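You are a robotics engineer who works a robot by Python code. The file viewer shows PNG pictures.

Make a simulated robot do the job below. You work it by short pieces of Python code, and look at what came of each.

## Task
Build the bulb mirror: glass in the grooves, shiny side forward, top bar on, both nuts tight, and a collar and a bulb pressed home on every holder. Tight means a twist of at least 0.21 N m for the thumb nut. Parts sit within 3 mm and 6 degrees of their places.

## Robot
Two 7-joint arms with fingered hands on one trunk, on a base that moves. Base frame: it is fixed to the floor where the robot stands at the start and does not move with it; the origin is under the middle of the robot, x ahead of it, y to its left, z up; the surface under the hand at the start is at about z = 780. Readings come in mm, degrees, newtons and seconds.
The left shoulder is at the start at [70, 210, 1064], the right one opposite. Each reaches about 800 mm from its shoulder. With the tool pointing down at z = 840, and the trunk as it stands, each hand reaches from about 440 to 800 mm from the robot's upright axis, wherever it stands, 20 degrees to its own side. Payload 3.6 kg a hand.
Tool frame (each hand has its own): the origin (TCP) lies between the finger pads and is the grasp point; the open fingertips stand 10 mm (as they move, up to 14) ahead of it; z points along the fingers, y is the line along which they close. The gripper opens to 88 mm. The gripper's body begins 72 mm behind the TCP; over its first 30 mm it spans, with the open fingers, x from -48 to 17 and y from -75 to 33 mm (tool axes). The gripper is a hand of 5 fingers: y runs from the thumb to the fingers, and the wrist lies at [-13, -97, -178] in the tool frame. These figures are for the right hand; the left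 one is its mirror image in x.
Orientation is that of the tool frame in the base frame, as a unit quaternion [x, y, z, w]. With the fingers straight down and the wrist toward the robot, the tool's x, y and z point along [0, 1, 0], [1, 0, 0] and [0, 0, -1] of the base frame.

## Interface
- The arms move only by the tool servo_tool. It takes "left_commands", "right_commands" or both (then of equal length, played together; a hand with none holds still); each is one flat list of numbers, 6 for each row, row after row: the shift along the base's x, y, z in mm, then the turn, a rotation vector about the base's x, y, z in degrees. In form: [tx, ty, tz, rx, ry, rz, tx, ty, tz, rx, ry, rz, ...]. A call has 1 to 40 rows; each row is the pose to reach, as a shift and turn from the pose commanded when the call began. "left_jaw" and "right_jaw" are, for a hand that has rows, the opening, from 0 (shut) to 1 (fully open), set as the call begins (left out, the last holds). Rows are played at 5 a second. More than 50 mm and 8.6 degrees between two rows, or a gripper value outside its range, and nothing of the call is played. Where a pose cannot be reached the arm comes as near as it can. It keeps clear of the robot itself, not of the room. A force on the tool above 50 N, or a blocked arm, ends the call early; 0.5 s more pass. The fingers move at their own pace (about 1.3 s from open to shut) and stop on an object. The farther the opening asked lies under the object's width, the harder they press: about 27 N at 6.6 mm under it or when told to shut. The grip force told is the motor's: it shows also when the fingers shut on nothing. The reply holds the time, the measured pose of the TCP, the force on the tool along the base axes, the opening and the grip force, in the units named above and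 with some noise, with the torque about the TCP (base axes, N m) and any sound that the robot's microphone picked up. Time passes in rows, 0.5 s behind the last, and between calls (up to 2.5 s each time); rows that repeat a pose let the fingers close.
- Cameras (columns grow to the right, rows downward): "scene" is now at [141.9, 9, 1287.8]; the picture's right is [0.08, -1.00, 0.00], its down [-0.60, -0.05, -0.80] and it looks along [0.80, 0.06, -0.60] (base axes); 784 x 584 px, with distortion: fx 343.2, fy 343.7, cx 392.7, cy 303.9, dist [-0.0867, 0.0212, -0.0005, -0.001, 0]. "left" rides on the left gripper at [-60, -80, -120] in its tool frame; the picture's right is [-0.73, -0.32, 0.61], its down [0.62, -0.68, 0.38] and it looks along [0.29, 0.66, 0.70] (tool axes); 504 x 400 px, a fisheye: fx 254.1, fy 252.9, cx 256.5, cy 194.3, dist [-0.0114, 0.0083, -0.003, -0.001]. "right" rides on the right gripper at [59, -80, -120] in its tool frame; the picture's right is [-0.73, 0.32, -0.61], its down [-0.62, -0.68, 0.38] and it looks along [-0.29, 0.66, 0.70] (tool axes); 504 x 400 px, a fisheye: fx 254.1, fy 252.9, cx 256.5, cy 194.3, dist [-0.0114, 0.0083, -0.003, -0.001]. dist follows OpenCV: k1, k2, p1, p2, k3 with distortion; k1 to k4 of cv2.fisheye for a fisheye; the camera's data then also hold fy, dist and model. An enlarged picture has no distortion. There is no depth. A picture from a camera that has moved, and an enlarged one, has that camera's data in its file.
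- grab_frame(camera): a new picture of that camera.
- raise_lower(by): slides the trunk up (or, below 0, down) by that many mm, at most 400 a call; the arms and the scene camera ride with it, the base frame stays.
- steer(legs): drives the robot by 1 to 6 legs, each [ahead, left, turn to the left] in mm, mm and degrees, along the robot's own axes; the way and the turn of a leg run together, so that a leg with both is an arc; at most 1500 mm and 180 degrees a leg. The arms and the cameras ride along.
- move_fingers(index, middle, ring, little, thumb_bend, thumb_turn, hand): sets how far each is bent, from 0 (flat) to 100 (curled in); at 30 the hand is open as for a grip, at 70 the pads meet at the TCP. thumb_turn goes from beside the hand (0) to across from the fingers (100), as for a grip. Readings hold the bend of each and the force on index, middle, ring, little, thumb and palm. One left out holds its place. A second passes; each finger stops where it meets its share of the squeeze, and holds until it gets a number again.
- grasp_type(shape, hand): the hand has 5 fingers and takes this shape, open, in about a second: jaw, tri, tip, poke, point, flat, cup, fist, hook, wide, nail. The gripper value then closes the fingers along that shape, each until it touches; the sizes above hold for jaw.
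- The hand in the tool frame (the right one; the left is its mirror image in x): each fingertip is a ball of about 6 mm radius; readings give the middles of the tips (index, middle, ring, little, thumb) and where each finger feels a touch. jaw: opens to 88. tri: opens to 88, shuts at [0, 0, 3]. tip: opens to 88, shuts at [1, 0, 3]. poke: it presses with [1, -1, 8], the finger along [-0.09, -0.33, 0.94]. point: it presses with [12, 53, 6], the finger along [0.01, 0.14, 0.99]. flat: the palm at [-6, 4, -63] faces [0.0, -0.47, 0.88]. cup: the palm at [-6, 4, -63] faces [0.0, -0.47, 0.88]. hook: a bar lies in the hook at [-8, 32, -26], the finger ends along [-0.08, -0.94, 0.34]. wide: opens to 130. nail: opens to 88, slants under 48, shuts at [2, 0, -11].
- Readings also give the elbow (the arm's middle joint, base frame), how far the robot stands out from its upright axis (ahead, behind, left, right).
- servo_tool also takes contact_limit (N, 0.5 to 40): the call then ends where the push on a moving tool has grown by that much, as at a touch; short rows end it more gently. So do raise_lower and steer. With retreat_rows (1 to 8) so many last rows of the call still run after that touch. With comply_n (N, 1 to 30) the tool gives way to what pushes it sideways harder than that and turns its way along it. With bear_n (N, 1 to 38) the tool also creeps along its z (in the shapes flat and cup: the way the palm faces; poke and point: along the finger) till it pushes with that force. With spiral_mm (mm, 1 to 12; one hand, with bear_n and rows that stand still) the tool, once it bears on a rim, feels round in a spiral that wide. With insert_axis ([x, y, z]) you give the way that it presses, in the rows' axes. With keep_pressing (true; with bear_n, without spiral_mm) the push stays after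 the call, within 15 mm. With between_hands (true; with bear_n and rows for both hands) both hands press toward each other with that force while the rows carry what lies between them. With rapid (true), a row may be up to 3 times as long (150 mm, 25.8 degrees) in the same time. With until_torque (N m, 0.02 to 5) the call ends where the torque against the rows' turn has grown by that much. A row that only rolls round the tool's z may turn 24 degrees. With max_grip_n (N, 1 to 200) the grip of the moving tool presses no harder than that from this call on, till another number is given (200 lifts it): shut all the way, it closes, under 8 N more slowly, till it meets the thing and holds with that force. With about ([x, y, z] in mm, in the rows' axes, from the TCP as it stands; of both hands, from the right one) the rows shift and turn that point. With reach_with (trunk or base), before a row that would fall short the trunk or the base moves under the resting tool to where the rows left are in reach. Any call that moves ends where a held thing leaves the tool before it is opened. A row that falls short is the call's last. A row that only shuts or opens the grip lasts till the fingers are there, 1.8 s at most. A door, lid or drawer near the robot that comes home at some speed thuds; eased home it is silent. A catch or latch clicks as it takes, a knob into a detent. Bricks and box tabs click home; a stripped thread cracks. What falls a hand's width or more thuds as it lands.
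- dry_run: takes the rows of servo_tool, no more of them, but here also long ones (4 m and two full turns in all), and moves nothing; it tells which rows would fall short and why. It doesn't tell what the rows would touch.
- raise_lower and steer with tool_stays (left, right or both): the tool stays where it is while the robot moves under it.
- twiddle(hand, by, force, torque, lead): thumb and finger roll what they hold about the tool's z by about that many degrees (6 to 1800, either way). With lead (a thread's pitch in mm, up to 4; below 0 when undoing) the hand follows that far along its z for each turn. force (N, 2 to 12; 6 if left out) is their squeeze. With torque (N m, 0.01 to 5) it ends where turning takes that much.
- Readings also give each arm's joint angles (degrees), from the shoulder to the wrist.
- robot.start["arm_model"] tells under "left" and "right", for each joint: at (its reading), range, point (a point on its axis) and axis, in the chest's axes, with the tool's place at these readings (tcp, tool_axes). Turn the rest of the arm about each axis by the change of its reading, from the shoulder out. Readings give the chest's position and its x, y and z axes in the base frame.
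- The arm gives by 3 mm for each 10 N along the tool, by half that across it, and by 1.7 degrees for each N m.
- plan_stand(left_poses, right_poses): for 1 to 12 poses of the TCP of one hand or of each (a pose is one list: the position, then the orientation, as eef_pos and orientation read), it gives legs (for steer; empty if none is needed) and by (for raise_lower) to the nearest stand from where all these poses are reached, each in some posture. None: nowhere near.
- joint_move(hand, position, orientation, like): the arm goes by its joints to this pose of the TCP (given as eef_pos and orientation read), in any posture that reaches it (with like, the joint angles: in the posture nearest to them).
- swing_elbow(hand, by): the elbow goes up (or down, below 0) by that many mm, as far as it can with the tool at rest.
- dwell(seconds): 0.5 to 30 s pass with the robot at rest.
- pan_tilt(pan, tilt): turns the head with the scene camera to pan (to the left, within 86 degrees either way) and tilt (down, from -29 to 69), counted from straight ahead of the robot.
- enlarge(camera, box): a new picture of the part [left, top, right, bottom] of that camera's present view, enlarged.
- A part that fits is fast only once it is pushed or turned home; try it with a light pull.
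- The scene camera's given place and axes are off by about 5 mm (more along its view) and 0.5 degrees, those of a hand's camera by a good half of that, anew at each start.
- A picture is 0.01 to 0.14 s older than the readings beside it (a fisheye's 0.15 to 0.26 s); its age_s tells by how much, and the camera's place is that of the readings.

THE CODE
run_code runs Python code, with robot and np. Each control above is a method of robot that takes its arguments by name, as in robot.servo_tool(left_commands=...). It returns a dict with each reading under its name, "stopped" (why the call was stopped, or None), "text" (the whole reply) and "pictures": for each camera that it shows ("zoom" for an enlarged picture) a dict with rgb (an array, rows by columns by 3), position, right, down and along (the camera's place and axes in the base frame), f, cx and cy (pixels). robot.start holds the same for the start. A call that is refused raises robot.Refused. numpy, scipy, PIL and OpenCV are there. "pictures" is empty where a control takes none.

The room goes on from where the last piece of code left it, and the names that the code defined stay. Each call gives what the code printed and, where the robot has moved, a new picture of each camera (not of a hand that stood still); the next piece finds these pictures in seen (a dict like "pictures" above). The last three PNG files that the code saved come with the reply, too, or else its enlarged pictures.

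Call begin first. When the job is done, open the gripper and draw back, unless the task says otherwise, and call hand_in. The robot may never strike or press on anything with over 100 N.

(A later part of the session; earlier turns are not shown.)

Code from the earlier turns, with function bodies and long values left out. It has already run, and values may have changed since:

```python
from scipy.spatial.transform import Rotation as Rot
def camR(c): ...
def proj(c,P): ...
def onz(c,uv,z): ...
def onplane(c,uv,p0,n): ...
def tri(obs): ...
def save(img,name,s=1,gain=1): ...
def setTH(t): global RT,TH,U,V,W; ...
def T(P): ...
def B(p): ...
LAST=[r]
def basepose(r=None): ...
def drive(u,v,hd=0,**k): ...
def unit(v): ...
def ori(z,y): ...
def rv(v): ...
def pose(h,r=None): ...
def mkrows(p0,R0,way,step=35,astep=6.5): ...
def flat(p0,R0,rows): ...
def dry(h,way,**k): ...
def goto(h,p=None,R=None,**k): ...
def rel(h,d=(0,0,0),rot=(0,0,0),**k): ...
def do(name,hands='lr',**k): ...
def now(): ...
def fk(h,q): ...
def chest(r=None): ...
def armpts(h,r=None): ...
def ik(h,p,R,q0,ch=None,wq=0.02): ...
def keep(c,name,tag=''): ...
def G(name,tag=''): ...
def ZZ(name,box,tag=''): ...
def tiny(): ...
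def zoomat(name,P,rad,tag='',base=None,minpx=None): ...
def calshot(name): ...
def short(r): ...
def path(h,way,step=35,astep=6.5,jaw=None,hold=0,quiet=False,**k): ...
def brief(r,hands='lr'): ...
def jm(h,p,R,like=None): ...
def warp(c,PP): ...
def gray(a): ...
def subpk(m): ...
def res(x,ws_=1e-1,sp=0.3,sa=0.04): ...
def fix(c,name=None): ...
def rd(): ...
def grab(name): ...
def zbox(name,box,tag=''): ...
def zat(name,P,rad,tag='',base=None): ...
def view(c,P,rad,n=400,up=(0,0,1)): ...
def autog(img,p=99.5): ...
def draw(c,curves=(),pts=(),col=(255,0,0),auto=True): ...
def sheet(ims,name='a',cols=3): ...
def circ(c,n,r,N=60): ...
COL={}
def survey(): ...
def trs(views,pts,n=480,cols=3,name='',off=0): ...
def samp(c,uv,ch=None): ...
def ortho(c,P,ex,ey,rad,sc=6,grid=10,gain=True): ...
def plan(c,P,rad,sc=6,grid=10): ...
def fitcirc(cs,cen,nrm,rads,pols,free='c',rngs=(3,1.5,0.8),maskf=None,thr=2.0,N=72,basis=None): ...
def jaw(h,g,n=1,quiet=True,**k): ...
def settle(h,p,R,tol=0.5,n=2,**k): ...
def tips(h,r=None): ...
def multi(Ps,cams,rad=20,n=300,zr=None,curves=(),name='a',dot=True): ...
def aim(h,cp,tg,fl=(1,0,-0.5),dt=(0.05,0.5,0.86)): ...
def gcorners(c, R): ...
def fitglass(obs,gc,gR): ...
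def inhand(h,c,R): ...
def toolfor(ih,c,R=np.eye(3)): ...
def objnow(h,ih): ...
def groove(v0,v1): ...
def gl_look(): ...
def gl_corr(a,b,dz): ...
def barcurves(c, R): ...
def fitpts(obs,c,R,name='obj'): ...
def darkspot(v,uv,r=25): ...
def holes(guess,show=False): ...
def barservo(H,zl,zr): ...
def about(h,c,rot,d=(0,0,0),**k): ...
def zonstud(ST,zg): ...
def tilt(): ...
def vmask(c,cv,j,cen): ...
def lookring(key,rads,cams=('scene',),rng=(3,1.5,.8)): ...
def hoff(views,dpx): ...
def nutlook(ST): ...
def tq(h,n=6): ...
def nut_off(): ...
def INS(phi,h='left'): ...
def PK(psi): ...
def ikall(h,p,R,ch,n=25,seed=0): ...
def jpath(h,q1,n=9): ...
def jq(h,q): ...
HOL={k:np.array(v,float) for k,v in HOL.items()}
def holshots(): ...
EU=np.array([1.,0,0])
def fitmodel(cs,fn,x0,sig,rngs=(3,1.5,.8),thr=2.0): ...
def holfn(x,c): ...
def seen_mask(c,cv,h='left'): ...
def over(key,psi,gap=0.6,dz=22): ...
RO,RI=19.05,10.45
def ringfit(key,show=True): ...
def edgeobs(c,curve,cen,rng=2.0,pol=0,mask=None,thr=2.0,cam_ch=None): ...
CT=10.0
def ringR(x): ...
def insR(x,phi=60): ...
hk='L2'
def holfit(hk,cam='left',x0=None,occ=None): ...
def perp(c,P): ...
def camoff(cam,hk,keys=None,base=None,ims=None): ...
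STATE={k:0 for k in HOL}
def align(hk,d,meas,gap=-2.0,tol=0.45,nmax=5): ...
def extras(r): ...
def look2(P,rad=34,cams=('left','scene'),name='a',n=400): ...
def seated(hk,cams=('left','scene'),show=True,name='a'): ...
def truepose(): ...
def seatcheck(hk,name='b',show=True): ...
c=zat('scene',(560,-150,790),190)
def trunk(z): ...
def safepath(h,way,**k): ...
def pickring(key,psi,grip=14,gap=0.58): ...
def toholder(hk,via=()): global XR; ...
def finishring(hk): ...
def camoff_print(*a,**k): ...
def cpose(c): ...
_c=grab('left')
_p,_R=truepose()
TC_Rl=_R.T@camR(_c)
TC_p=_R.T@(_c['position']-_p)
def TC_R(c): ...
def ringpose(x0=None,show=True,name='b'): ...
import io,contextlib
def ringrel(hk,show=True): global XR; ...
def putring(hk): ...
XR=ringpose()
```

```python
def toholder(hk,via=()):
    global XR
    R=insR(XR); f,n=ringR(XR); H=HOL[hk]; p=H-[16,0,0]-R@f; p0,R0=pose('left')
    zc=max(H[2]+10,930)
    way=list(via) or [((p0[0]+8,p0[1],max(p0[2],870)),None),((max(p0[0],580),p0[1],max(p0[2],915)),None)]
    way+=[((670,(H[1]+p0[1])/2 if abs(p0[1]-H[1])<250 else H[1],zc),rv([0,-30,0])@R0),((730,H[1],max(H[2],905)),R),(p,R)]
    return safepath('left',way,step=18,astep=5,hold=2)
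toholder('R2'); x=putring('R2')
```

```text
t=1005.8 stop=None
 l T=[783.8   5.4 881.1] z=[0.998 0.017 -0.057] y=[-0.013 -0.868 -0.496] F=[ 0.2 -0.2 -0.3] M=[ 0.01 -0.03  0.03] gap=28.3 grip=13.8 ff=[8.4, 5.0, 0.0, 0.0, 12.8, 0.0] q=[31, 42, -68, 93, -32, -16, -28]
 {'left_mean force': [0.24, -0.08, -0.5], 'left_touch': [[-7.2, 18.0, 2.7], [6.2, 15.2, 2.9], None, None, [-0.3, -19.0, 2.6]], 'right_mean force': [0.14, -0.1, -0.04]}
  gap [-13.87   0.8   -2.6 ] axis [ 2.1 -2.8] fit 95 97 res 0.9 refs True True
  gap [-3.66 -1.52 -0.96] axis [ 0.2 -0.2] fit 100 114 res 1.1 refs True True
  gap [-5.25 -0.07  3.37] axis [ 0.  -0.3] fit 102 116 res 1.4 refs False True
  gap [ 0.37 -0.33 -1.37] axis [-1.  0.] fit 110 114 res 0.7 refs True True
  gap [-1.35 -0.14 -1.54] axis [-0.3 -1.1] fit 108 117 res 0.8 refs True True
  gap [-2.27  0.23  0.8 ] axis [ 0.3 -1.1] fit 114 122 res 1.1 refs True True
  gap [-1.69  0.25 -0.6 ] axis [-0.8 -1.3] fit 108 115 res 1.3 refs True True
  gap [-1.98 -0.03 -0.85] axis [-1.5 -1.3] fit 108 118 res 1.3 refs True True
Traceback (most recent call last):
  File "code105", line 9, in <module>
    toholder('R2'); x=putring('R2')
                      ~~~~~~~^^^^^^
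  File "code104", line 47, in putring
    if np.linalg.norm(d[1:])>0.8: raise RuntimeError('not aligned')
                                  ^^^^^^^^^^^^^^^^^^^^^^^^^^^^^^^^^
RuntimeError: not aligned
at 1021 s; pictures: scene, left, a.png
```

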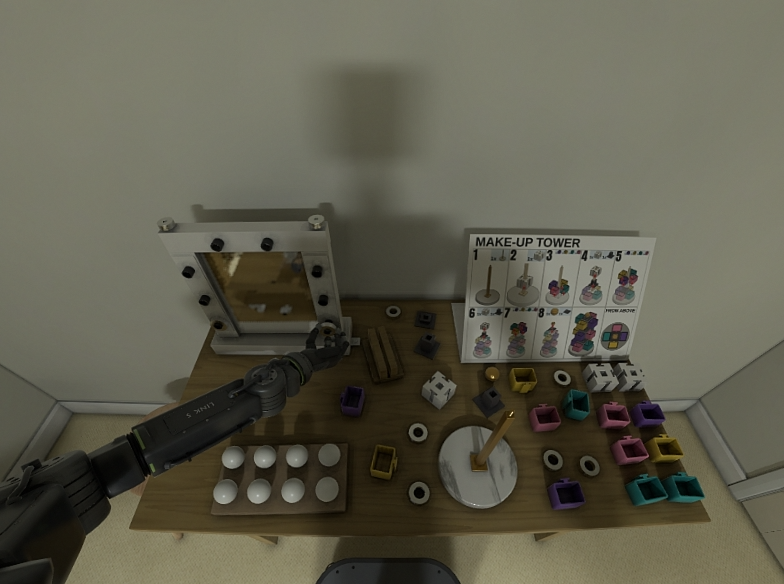

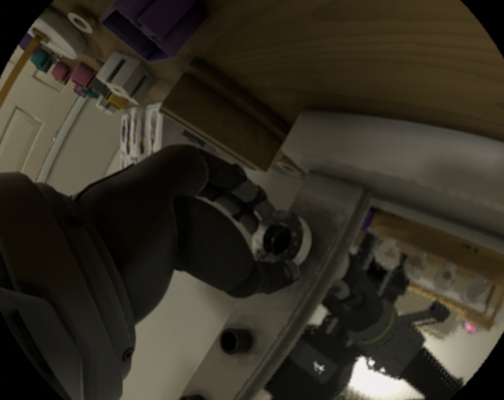

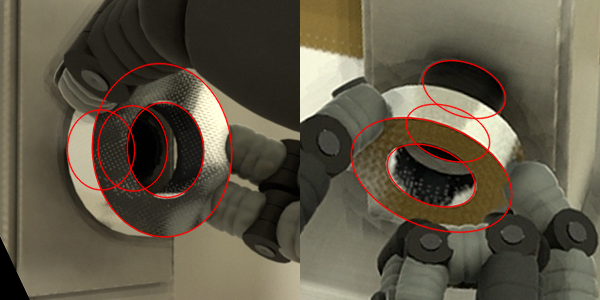

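```python
hk='R2'; u0=pose('left')[0][0]
r=rel('left',(11,0,0.4),step=0.6,hold=1,contact_limit=4)
print(pose('left')[0][0]-u0)
if not r['stopped']: x=finishring(hk)
else: d,n=ringrel(hk)
```

```text
t=1025.1 stop=None
 l T=[804.4   3.1 883.4] z=[1.000 -0.018 -0.013] y=[-0.022 -0.866 -0.499] F=[-0.4  0.6 -0.6] M=[-0.   -0.01 -0.03] gap=27.9 grip=13.4 ff=[9.1, 4.6, 0.0, 0.0, 13.4, 0.0] q=[30, 39, -64, 87, -36, -10, -28]
 {'left_touch': [[-6.9, 17.6, 3.1], [6.4, 15.1, 3.6], None, None, [-1.7, -19.3, 3.7]]}
11.426248867949198
pressed True [ 2.65 -3.29  3.16] [-2.72  0.35  0.2 ]
R2 holder stands out 3.69 tilt [-0.07  0.79] shift [0.   0.55 0.  ] (0.05, 149, 150)
at 1034 s; pictures: scene, left, b.png
```

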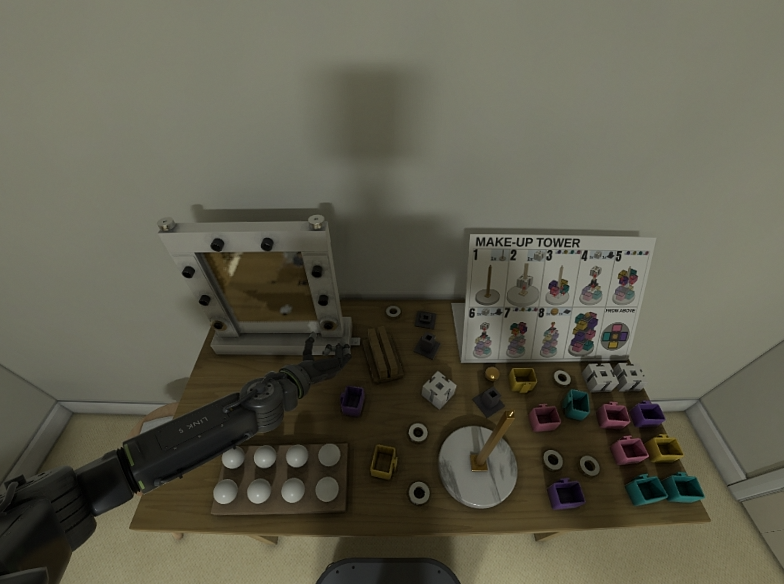

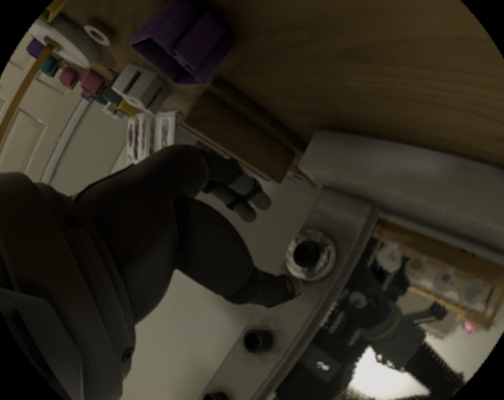

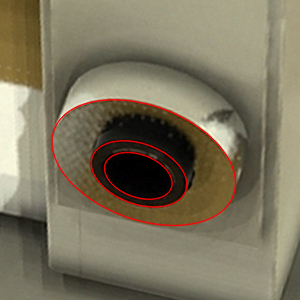

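```python
PREV={'left':np.array([0,-2.,2]),'scene':np.zeros(3)}
def camoff(cam,hk,keys=None,base=None):
    base=base or grab(cam); out=[]
    keys=keys or sorted(HOL,key=lambda k:np.linalg.norm(HOL[k]-HOL[hk]))[1:(5 if cam=='left' else 4)]
    for k in keys:
        st=STATE[k]
        if st>1: continue
        c=zat(cam,HOL[k],34,base=base)
        if c is None: continue
        uv=proj(c,HOL[k]+[7,0,0])
        if not(40<uv[0]<c['rgb'].shape[1]-40 and 40<uv[1]<c['rgb'].shape[0]-40): continue
        if st==0: fn=lambda x,c: holfn(np.r_[HOL[k]+x,9.9,14],c)
        else:
            def fn(x,c):
                ce=HOL[k]+x+[3.75,0,-0.45]; n=unit([1,0,0.013]); d=unit((ce-c['position'])*[0,1,1]); a=circ(ce,n,RO,72); b=circ(HOL[k]+x+[0.5,0,0],EU,9.9,48)
                return [(a,ce,0,None),(b,HOL[k]+x,1,(b-ce)@d>3)]
        best=None
        for s0 in [PREV[cam],np.zeros(3),PREV[cam]+[0,-2,2],PREV[cam]+[0,2,2],PREV[cam]+[0,-2,-2]]:
            try: x,e=fitmodel([c],fn,s0,[1.5,2,2],rngs=(3,2,1.2,.6),thr=2.0)
            except Exception: continue
            n=sum((len(m[0]) if m[3] is None else m[3].sum()) for m in fn(x,c))
            if best is None or e[1]/n>best[3]: best=(k,x,c,e[1]/n)
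            if best[3]>0.85: break
        if best and best[3]>0.7: out.append(best)
    if not out: return None
    A=[np.eye(3)/3.0];b=[PREV[cam]/3.0]
    for k,x,c,q in out:
        E,a=perp(c,HOL[k]); w=1/(0.15+np.linalg.norm(HOL[k]-HOL[hk])*0.002); A+=[E*w,a[None]*0.8]; b+=[E@x*w,[a@x*0.8]]
    o=np.linalg.lstsq(np.vstack(A),np.concatenate(b),rcond=None)[0]; PREV[cam]=o; camoff.last=[(k,round(float(q),2)) for k,x,c,q in out]
    return o
def align(hk,d,meas,gap=-2.0,tol=0.65,nmax=6):
    for i in range(nmax):
        if np.linalg.norm(d[1:])<tol: break
        c=np.array([gap,0,0])-d; c[1:]*=(0.8 if np.linalg.norm(d[1:])>1.3 else 0.6); c[0]*=0.7
        r=rel('left',c,step=0.5,hold=2,quiet=True); d,n=meas(hk)
    return d
def putring(hk):
    d,n=ringrel(hk)
    if np.linalg.norm(d-[-16,0,0])>8: raise RuntimeError('odd measure')
    dR=Rot.from_rotvec(np.cross(n,EU)).as_matrix(); p,R=pose('left'); f=R@ringR(XR)[0]
    r=path('left',[(p+f-dR@f+np.array([-3.5,0,0])-d,dR@R)],step=2,astep=1,hold=2,contact_limit=3,quiet=True)
    d,n=ringrel(hk); d=align(hk,d,ringrel)
    if np.linalg.norm(d[1:])>1.0: raise RuntimeError('not aligned')
    u0=pose('left')[0][0]
    r=rel('left',(-d[0]+9,-d[1]*.4,-d[2]*.4),step=0.6,hold=1,contact_limit=4,quiet=True)
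    if r['stopped']: raise RuntimeError('blocked at %.1f'%(pose('left')[0][0]-u0+d[0]))
    return finishring(hk)
def back(psi=60,p=(620,-20,960)):
    p0,R0=pose('left'); return safepath('left',[((715,p0[1],max(p0[2],925)),None),(p,PK(psi))],step=22,quiet=True)
back(); trunk(1320)
XR=pickring('c3',60); toholder('R1'); x=putring('R1')
```

```text
c3 seen [ 492.45 -181.2   790.47] vs [ 490.6  -182.56  790.76] (0.06, 111, 112)
c3 seen [ 492.   -182.14  790.63] vs [ 490.6  -182.56  790.76] (0.06, 119, 122)
table touch [ 493.08 -179.54  788.5 ]
t=1059.7 stop=None
 l T=[ 490.5 -180.6  835.3] z=[0.000 -0.004 -1.000] y=[0.502 -0.865 0.004] F=[-0.9 -0.  -0.5] M=[-0.05 -0.02  0.04] gap=30.7 grip=9.9 ff=[4.1, 4.3, 0.0, 0.0, 7.8, 0.1] q=[19, 25, -78, 109, 10, -53, 22]
 {'left_mean force': [-0.3, -0.32, 0.04], 'left_touch': [[-5.5, 17.9, 3.9], [6.4, 16.5, 3.2], None, None, [-0.6, -18.8, 2.1]], 'right_mean force': [0.21, 0.07, 0.09]}
ring in tool [-1.99 -1.58  1.54] tilt deg [ 0.63 -1.35] (0.08, 107, 118)
t=1067.6 stop=None
 l T=[780.3   6.6 960.6] z=[1.000 -0.017 -0.017] y=[-0.024 -0.869 -0.494] F=[1.4 0.9 0.4] M=[0.   0.   0.03] gap=29.3 grip=9.7 ff=[5.3, 4.5, 0.0, 0.0, 9.1, 0.1] q=[37, 46, -75, 97, -41, -18, -16]
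 {'left_mean force': [0.88, 0.29, -0.3], 'left_touch': [[-6.0, 16.9, 3.3], [6.4, 15.1, 2.7], None, None, [-1.4, -19.5, 3.2]], 'right_mean force': [0.1, -0.1, 0.26]}
  gap [-13.76   2.8   -0.84] axis [ 0.4 -0.7] fit 93 105 res 0.5 refs True True
  gap [-3.38 -1.93  0.32] axis [-0.5  1.7] fit 102 116 res 0.5 refs True True
  gap [-2.66 -1.42  0.37] axis [-0.6  1.3] fit 97 121 res 0.4 refs True True
  gap [-2.98  0.22  1.2 ] axis [-0.7  1.1] fit 103 117 res 0.4 refs True True
  gap [-1.01  0.09 -1.18] axis [-1.6  1.3] fit 108 116 res 1.3 refs True True
  gap [-3.19  0.9  -1.62] axis [ 0.1 -0.7] fit 103 113 res 2.0 refs True True
  gap [-1.23  0.16 -0.34] axis [-0.4 -0.2] fit 107 120 res 1.8 refs True True
pressed True [ 0.74 -4.74  4.11] [-2.54  1.24 -0.2 ]
R1 holder stands out 3.77 tilt [-0.25  0.96] shift [ 0.18  0.43 -0.15] (0.07, 156, 156)
at 1092 s; pictures: scene, right, left, a.png, b.png
```

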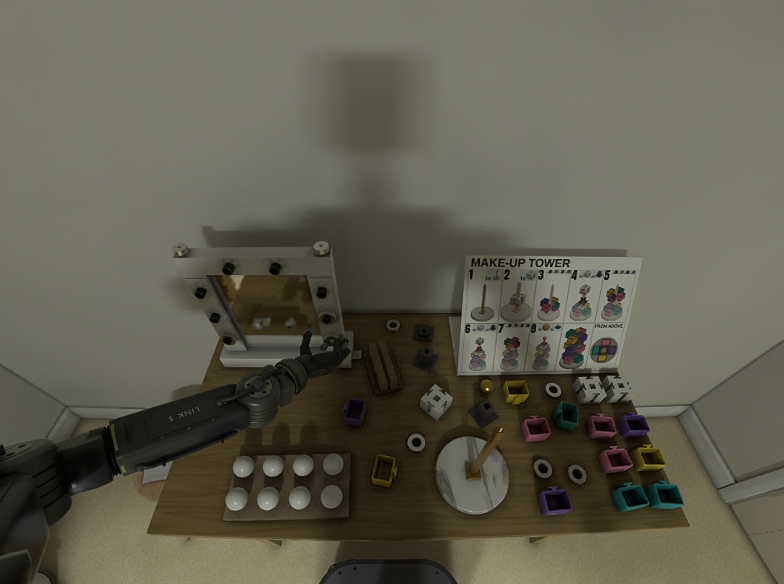

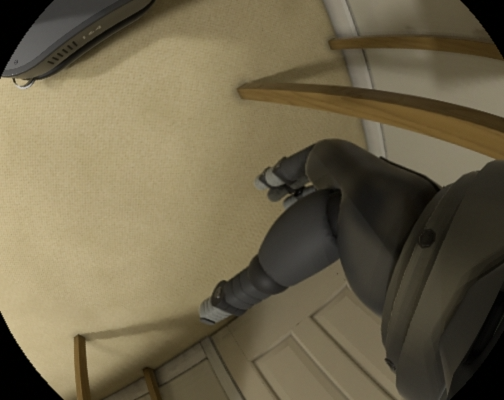

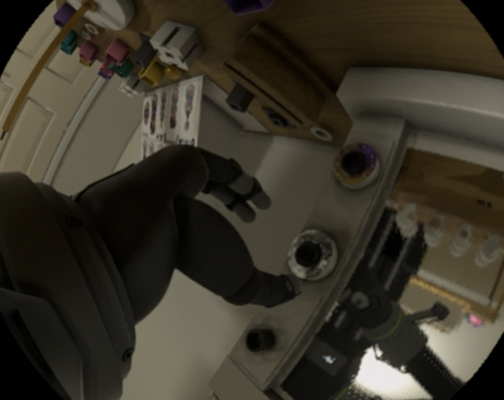

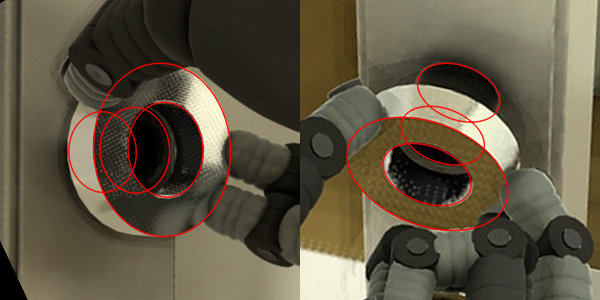

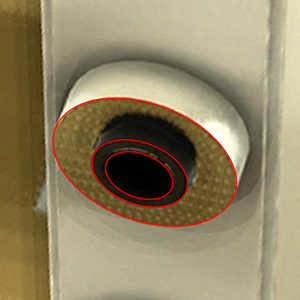

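```python
back(p=(640,-60,990)); 
XR=pickring('c2',60); r=rel('left',(0,30,70),step=15,quiet=True); trunk(1395); toholder('R0'); x=putring('R0')
```

```text
c2 seen [ 605.89 -186.26  790.61] vs [ 605.09 -186.41  791.  ] (0.04, 116, 116)
c2 seen [ 605.23 -185.64  790.24] vs [ 605.09 -186.41  791.  ] (0.05, 121, 122)
table touch [ 605.56 -185.61  790.3 ]
t=1114.0 stop=None
 l T=[ 606.5 -185.1  835.2] z=[0.006 0.001 -1.000] y=[0.500 -0.866 0.002] F=[ 0.8 -0.4  0. ] M=[ 0.02 -0.02  0.01] gap=28.6 grip=13.6 ff=[6.6, 6.5, 0.0, 0.0, 13.2, 0.0] q=[34, 20, -77, 92, 30, -46, 13]
 {'left_mean force': [0.05, -0.21, 0.07], 'left_touch': [[-7.1, 17.4, 1.7], [7.0, 16.9, 3.4], None, None, [-0.7, -19.4, 3.2]], 'right_mean force': [0.29, -0.53, -0.7]}
ring in tool [-0.76 -1.03  1.12] tilt deg [-0.93 -0.66] (0.09, 108, 115)
t=1123.7 stop=None
 l T=[ 779.7    6.6 1041.2] z=[1.000 -0.011 0.009] y=[-0.005 -0.867 -0.498] F=[-0.8 -0.2  0.5] M=[ 0.01  0.01 -0.04] gap=28.6 grip=14.5 ff=[7.1, 7.2, 0.0, 0.0, 13.6, 0.1] q=[37, 46, -75, 97, -44, -19, -14]
 {'left_mean force': [0.12, -0.11, -0.51], 'left_touch': [[-5.4, 16.9, 3.4], [7.5, 16.4, 3.1], None, None, [2.2, -19.6, 2.4]], 'right_mean force': [0.06, 0.1, 0.56]}
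  gap [-15.14  -0.95   2.72] axis [ 0.9 -0.1] fit 93 114 res 0.6 refs True True
  gap [-2.43  0.39 -1.01] axis [-1.1  0.4] fit 107 123 res 1.5 refs True True
  gap [-2.55  0.8  -0.22] axis [-1.1  0.5] fit 104 128 res 1.8 refs True True
  gap [-2.59  1.64 -0.17] axis [-0.9  0.6] fit 112 127 res 1.9 refs True True
  gap [-1.54 -1.4  -0.36] axis [-2.  1.] fit 101 79 res 3.2 refs True True
  gap [-1.62  0.83  0.61] axis [-1.1  1. ] fit 106 129 res 1.4 refs True True
  gap [-1.77  0.46 -0.01] axis [-1.   0.7] fit 103 122 res 1.5 refs True True
pressed True [ 3.4  -1.15 -1.84] [-3.03 -0.28  1.2 ]
R0 holder stands out 3.56 tilt [-0.35  1.02] shift [ 0.37 -0.04 -0.23] (0.06, 157, 158)
at 1148 s; pictures: scene, right, left, a.png, b.png
```

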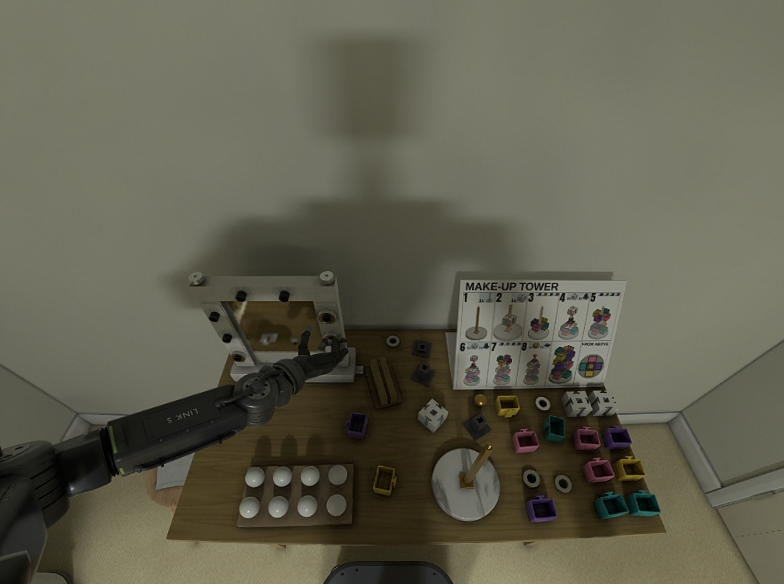

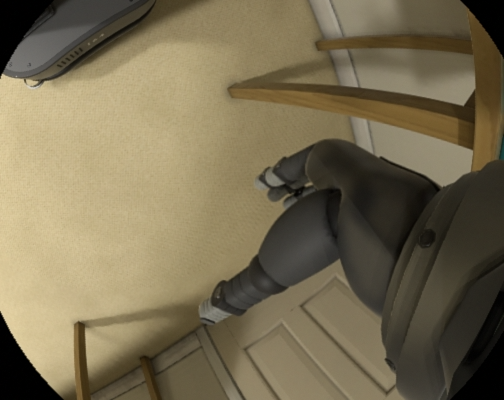

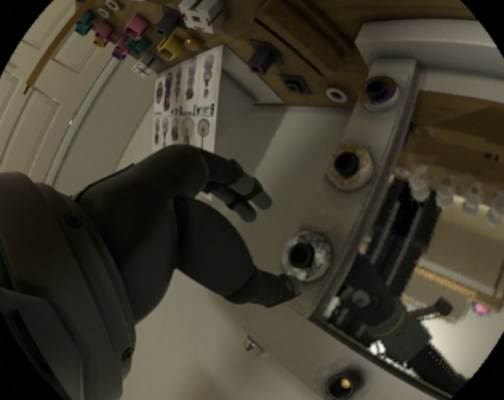

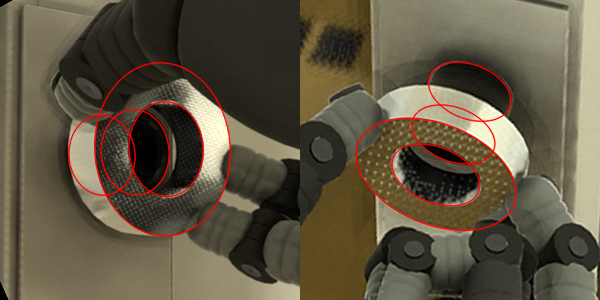

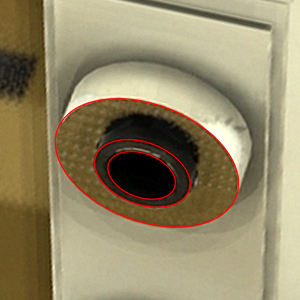

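```python
now(); P=np.array([985,-1000,70.])
vs=[view(zat(cam,P,160),P,120,400) for cam in ['scene','right']]; sheet(vs,'a')
c=zat('scene',(880,-150,790),150); sheet([plan(c,(880,-150,781),(130,110),2.5,50)],'b')
```

```text
at 1148 s; pictures: scene, a.png, b.png
```

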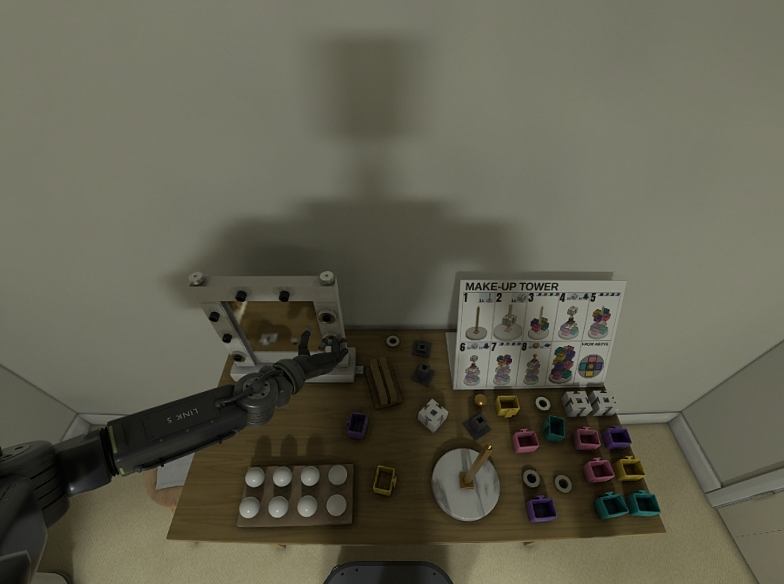

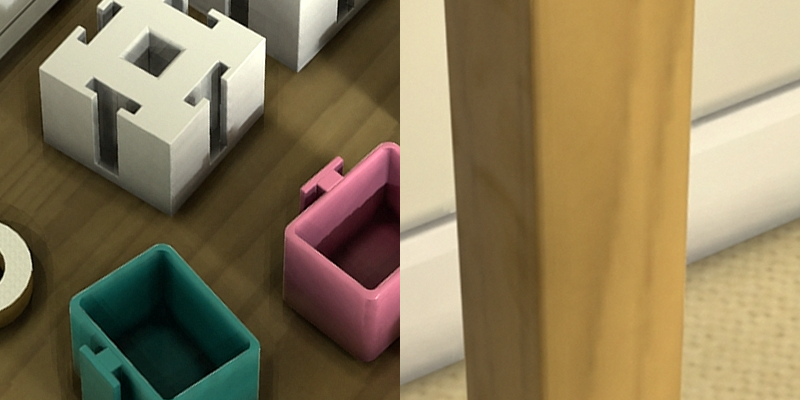

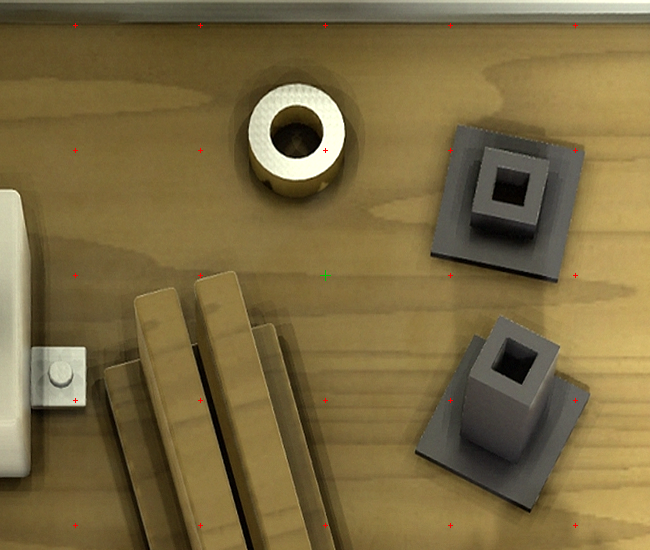

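```python
print('skirting foot',onz(vs[1],(300,260),0),onz(vs[1],(30,378),0))
P=np.array([990,-1350,50.]); v2=view(zat('scene',P,160),P,120,400); 
for u in (995,1000,1005,1010,1015): print(u,onplane(vs[1],(300,121),(u,0,0),EU))
r=safepath('left',[((700,7,1060),None),((620,-100,1060),PK(90))],step=22,quiet=True); r=jaw('left',0.54,3,quiet=False)
p,R=pose('left'); c=zat('scene',p+[0,0,40],130)
a=ortho(c,p,R[:,1],R[:,2],(90,110),3,10)
sheet([draw(v2,[[(u,-1600,0),(u,-1000,0)] for u in (990,)]),a[:480]],'a')
```

```text
skirting foot [  973.84 -1067.79     0.  ] [ 970.47 -872.05    0.  ]
995 [  995.   -1078.89    91.54]
1000 [ 1000.   -1082.51    87.01]
1005 [ 1005.   -1086.13    82.47]
1010 [ 1010.   -1089.75    77.94]
1015 [ 1015.   -1093.37    73.41]
t=1153.5 stop=None
 l T=[ 618.5 -100.  1060. ] z=[0.004 -0.001 -1.000] y=[0.001 -1.000 0.001] F=[ 0.4 -1.1 -0.1] M=[-0.01 -0.02  0.01] gap=47.1 grip=0.0 ff=[0.0, 0.1, 0.0, 0.0, 0.0, 0.0] q=[60, 40, -83, 109, 80, -52, -27]
 {'left_mean force': [-0.27, -0.22, 0.2], 'right_mean force': [0.03, 0.01, -0.12]}
at 1154 s; pictures: scene, left, a.png
```

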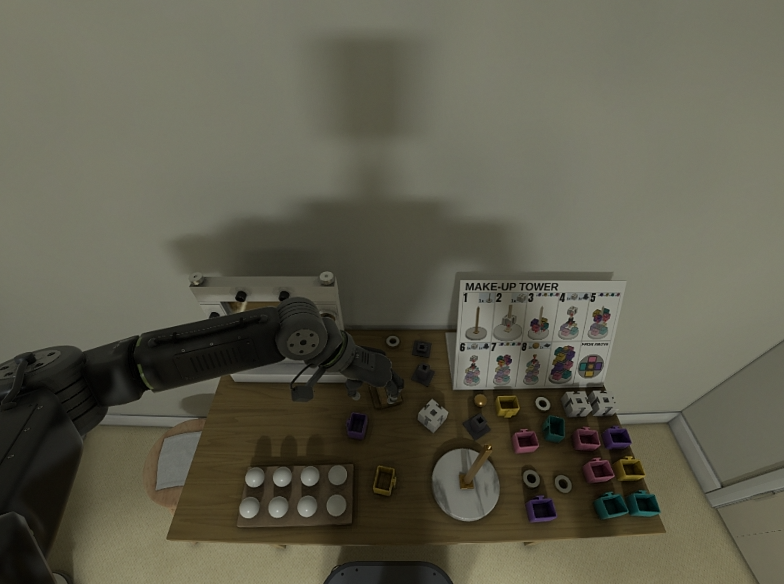

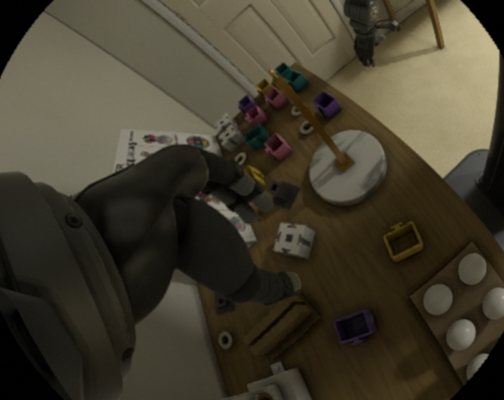

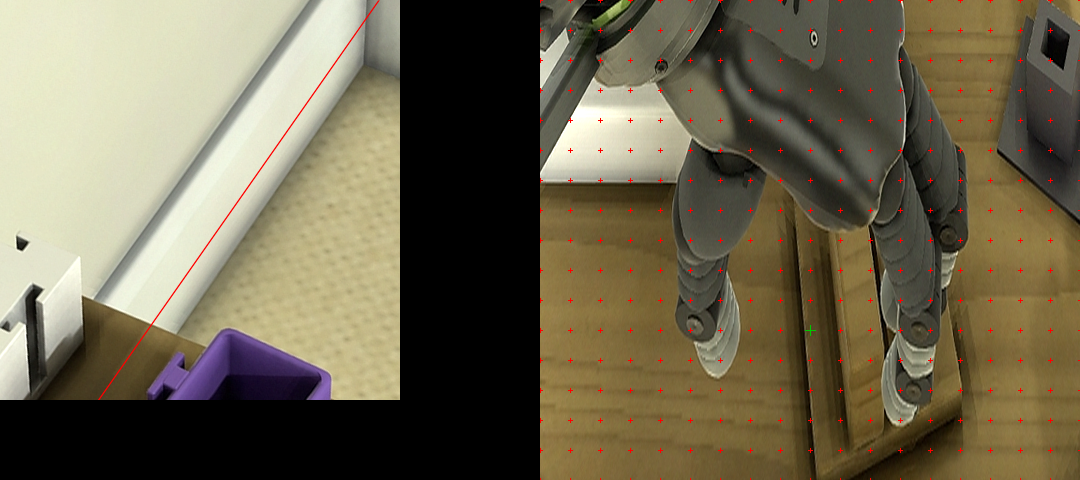

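```python
r=safepath('left',[((660,130,1080),PK(20))],step=22,quiet=True)
LAST[0]=robot.grasp_type(shape='tip',hand='left')
r=drive(250,-360); brief(r,'l')
r=safepath('left',[((760,-139,1090),PK(5))],step=22,quiet=True,jaw=0.56)
trunk(1180); brief(LAST[0],'l'); print(armpts('left')[0][[3,5]])
R=PK(5); p=COL['c8']+[-6,0,24]
print(dry('left',[((900,-139,880),R),(p,R),(COL['c8'],R)]).split('\n')[0])
for pp in [(900,-139,880),COL['c8']]:
    q,e,pts=ik('left',pp,R,np.array(LAST[0]['left_joint angles'])); print(q,e,pts[3],pts[5])
```

```text
base [ 248.55 -350.67   -0.5 ] None
t=1160.2 stop=None
 l T=[ 703.8 -102.3 1081.5] z=[-0.005 -0.003 -1.000] y=[0.940 -0.342 -0.004] F=[ 0.4 -0.2  0.5] M=[0.03 0.04 0.01] gap=85.5 grip=0.1 ff=[0.0, 0.0, 0.0, 0.0, 0.0, 0.1] q=[49, 74, -71, 123, 46, -48, 41]
t=1164.9 stop=None
 l T=[ 757.7 -137.2  873.7] z=[-0.001 0.004 -1.000] y=[0.996 -0.088 -0.001] F=[0.7 1.  0.2] M=[-0.   -0.01 -0.01] gap=49.6 grip=0.1 ff=[0.0, 0.0, 0.0, 0.1, 0.0, 0.0] q=[52, 59, -69, 116, 37, -64, 57]
[[ 469.59  103.75 1080.99]
 [ 659.99 -116.96 1054.61]]
every row is in reach
[ 62.1   38.72 -68.19  77.21  47.51 -57.2   36.44] 0.01477877843479493 [ 550.61   26.38 1075.9 ] [ 804.54 -118.05 1057.91]
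[ 58.5   27.56 -69.84  53.5   48.26 -42.99  27.97] 0.031423497929530315 [ 566.67  -26.74 1046.01] [ 834.2  -117.65  969.67]
at 1165 s; pictures: scene, right, left
```

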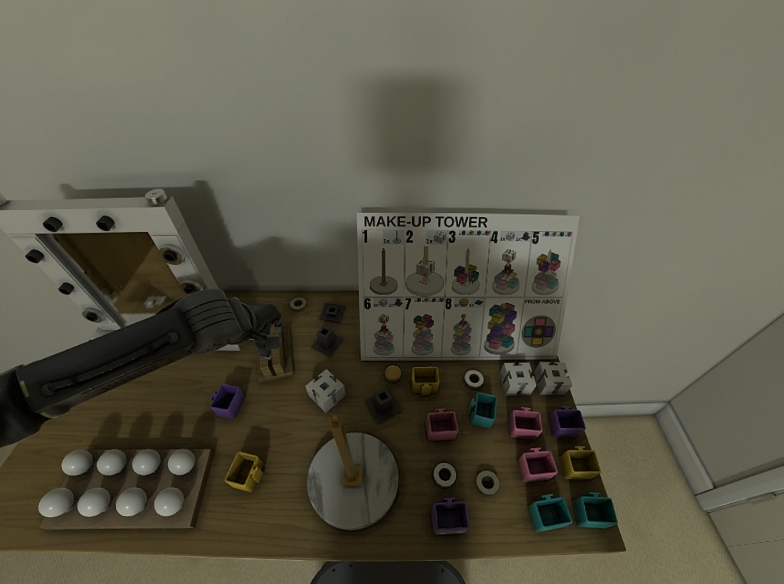

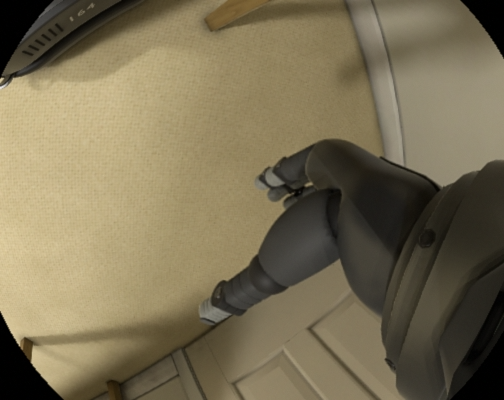

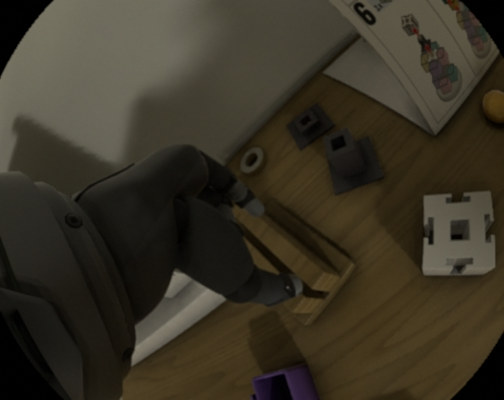

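```python
r=path('left',[((800,-139,900),R),((900,-139,885),R)],step=12,quiet=True)
print(armpts('left')[0][[3,5]])
r=path('left',[(COL['c8']+[-4,0,22],R)],step=4,contact_limit=3,hold=2)
def pickhere(key,R,grip=14):
    for it in range(2):
        cen,e=ringfit(key); p,_=cpose(grab('left'))
        if e[1]<60: raise RuntimeError('poor fit')
        d=(cen-p)*[1,1,0]; dz=(cen[2]+(12 if it==0 else 6))-p[2]
        r=path('left',[(pose('left')[0]+d+[0,0,min(0,dz)],R)],step=2,hold=2,quiet=True,contact_limit=3)
        if r['stopped']: raise RuntimeError('touch on the way down')
    cen,e=ringfit(key); p,_=cpose(grab('left')); d=(cen-p)*[1,1,0]; print('left to centre',d)
    p0,R0=pose('left'); r=robot.servo_tool(left_commands=flat(p0,R0,mkrows(p0,R0,[(p0+d*0.6+[0,0,-3],R0),(p0+d*0.6+[0,0,-10],R0)],0.7)),contact_limit=2.5); LAST[0]=r
    print('touch' if r['stopped'] else 'NO touch',pose('left')[0],T(r['left_contact_force']),r.get('left_touch'))
    if pose('left')[0][2]>793.5: raise RuntimeError('too high')
    r=rel('left',(0,0,1.4),hold=2,quiet=True)
    r=jaw('left',0.0,5,max_grip_n=grip)
    r=rel('left',(0,0,30),step=3,hold=2)
    if not r['left_finger_gap']>22: raise RuntimeError('no grip')
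    return ringpose()
if not r['stopped']: XR=pickhere('c8',R,grip=12)
```

```text
[[ 549.33   26.2  1073.52]
 [ 802.42 -120.5  1064.2 ]]
t=1172.9 stop=None
 l T=[ 925.9 -138.9  811.3] z=[-0.002 0.003 -1.000] y=[0.997 -0.080 -0.002] F=[0.8 0.8 0.2] M=[0.03 0.01 0.01] gap=49.6 grip=0.0 ff=[0.1, 0.0, 0.0, 0.1, 0.1, 0.0] q=[60, 31, -70, 61, 47, -48, 31]
 {'left_mean force': [-0.12, -0.3, 0.06], 'right_mean force': [0.39, -0.25, 0.18]}
c8 seen [ 930.3  -137.23  790.89] vs [ 929.69 -138.59  791.76] (0.05, 120, 122)
c8 seen [ 930.74 -135.38  789.48] vs [ 929.69 -138.59  791.76] (0.06, 112, 116)
c8 seen [ 930.75 -137.13  790.26] vs [ 929.69 -138.59  791.76] (0.07, 117, 121)
left to centre [ 0.78  0.71 -0.  ]
touch [ 929.86 -137.45  789.3 ] [-0.69 -0.51 -0.2 ] None
t=1186.8 stop=None
 l T=[ 928.9 -135.9  822.3] z=[-0.001 -0.003 -1.000] y=[0.996 -0.088 -0.000] F=[ 0.3 -0.2  0.2] M=[0.   0.   0.01] gap=28.0 grip=12.1 ff=[11.9, 0.0, 0.0, 0.1, 11.9, 0.0] q=[60, 31, -68, 61, 48, -48, 30]
 {'left_mean force': [0.21, -0.52, -0.57], 'left_touch': [[1.4, 16.9, 3.0], None, None, None, [1.4, -19.2, 1.8]], 'right_mean force': [0.18, -0.15, 0.41]}
ring in tool [ 0.53 -2.05  0.8 ] tilt deg [ 0.39 -0.65] (0.08, 109, 115)
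at 1187 s; pictures: scene, left, a.png, b.png
```

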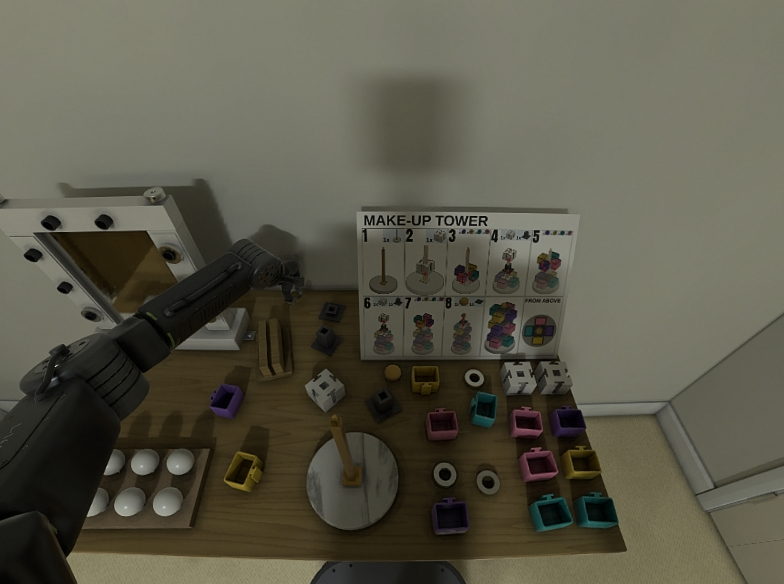

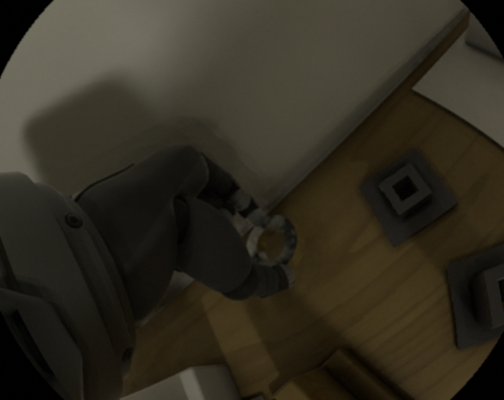

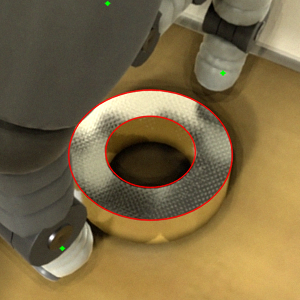

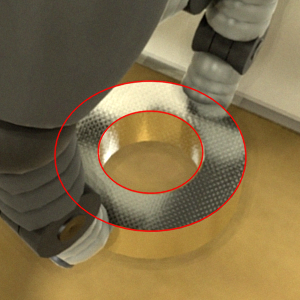

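```python
r=safepath('left',[((900,-139,890),None),((720,-130,900),PK(30))],step=14,quiet=True)
trunk(1400); r=drive(205,-40); brief(r,'l')
p0,_=pose('left')
r=safepath('left',[((680,p0[1],1090),PK(60))],step=14,quiet=True)
XR=ringpose(XR)
toholder('TR',via=[((682,p0[1],1090),None)]); x=putring('TR')
```

```text
base [194.67 -40.18   0.5 ] None
t=1196.6 stop=None
 l T=[ 670.4  185.4 1116.4] z=[0.000 0.004 -1.000] y=[0.873 -0.488 -0.002] F=[ 0.6  0.1 -0.6] M=[ 0.04  0.02 -0.01] gap=29.2 grip=11.8 ff=[11.7, 0.0, 0.0, 0.0, 11.7, 0.0] q=[53, 69, -68, 121, 57, -51, 27]
 {'left_touch': [[-0.8, 15.7, 3.8], None, None, None, [1.8, -20.1, 3.0]]}
ring in tool [ 0.28 -0.86  3.35] tilt deg [1.44 0.53] (0.11, 98, 106)
t=1204.4 stop=None
 l T=[ 780.1   86.  1104.7] z=[1.000 0.024 -0.017] y=[0.013 -0.869 -0.494] F=[-0.3  0.3  1.3] M=[0.01 0.01 0.  ] gap=29.1 grip=12.4 ff=[11.3, 0.1, 0.0, 0.0, 11.3, 0.0] q=[44, 49, -76, 107, -17, -26, -35]
 {'left_mean force': [0.39, 0.06, -0.12], 'left_touch': [[0.3, 15.9, 2.8], None, None, None, [-0.1, -19.9, 3.1]], 'right_mean force': [0.15, 0.24, 0.23]}
  gap [-17.98   1.84   2.44] axis [ 2.4 -1.2] fit 89 103 res 0.4 refs True True
  gap [-4.35  1.19 -1.04] axis [-0.7 -0. ] fit 97 126 res 0.7 refs True True
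  gap [-1.08  0.28  0.21] axis [-0.7  0.2] fit 104 111 res 0.6 refs True True
pressed True [ 2.77 -3.1  -0.57] [-3.51  0.5  -1.5 ]
TR holder stands out 3.7 tilt [-0.4   0.56] shift [-0.05 -0.06 -0.1 ] (0.09, 149, 155)
at 1223 s; pictures: scene, right, left, a.png, b.png
```

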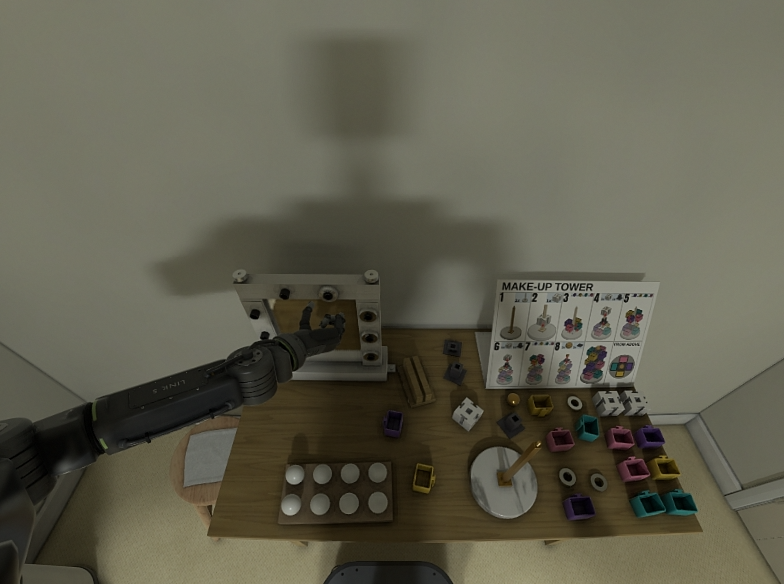

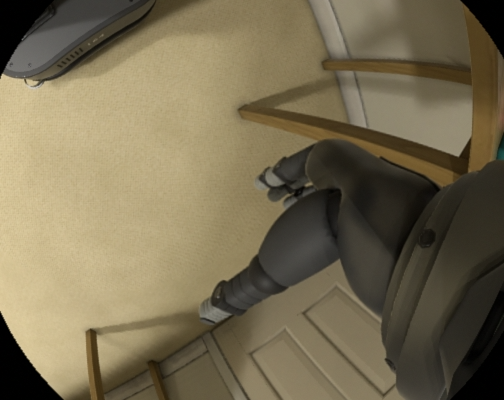

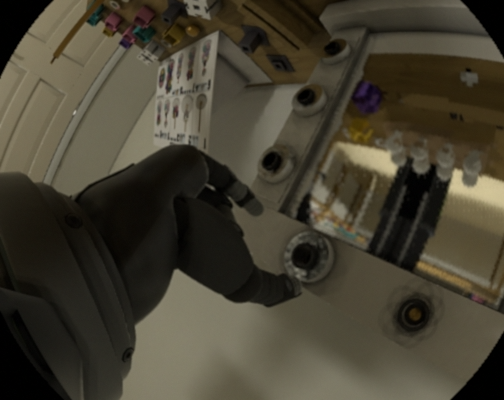

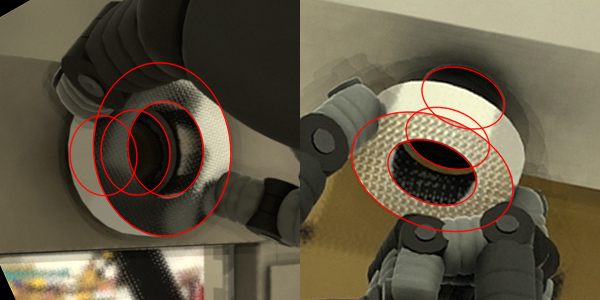

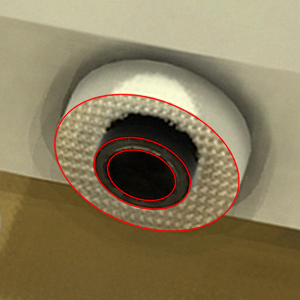

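```python
r=safepath('left',[((700,87,1115),None),((640,260,1140),PK(30))],step=22,quiet=True)
now(); pa=view(zat('scene',(545,-303,1020),70),(545,-303,1020),50,300)
r=drive(190,-600); brief(r,'l'); r=robot.pan_tilt(pan=0,tilt=52)
now(); pb=view(zat('scene',(545,-303,1020),70),(545,-303,1020),50,300); sheet([pa,pb],'b')
c=zat('scene',(630,-510,790),220)
sheet([plan(c,(630,-510,781),(140,170),2,50),plan(c,(630,-510,825),(140,170),2,50)],'a',2)
```

```text
base [ 191.57 -608.75    0.  ] None
t=1233.7 stop=None
 l T=[ 630.5 -308.9 1141.1] z=[-0.004 -0.001 -1.000] y=[0.862 -0.506 -0.003] F=[-0.1  0.4 -0.4] M=[-0.02  0.02 -0.01] gap=50.8 grip=0.1 ff=[0.0, 0.0, 0.0, 0.0, 0.1, 0.1] q=[37, 84, -50, 123, 73, -46, 10]
at 1235 s; pictures: scene, right, left, b.png, a.png
```

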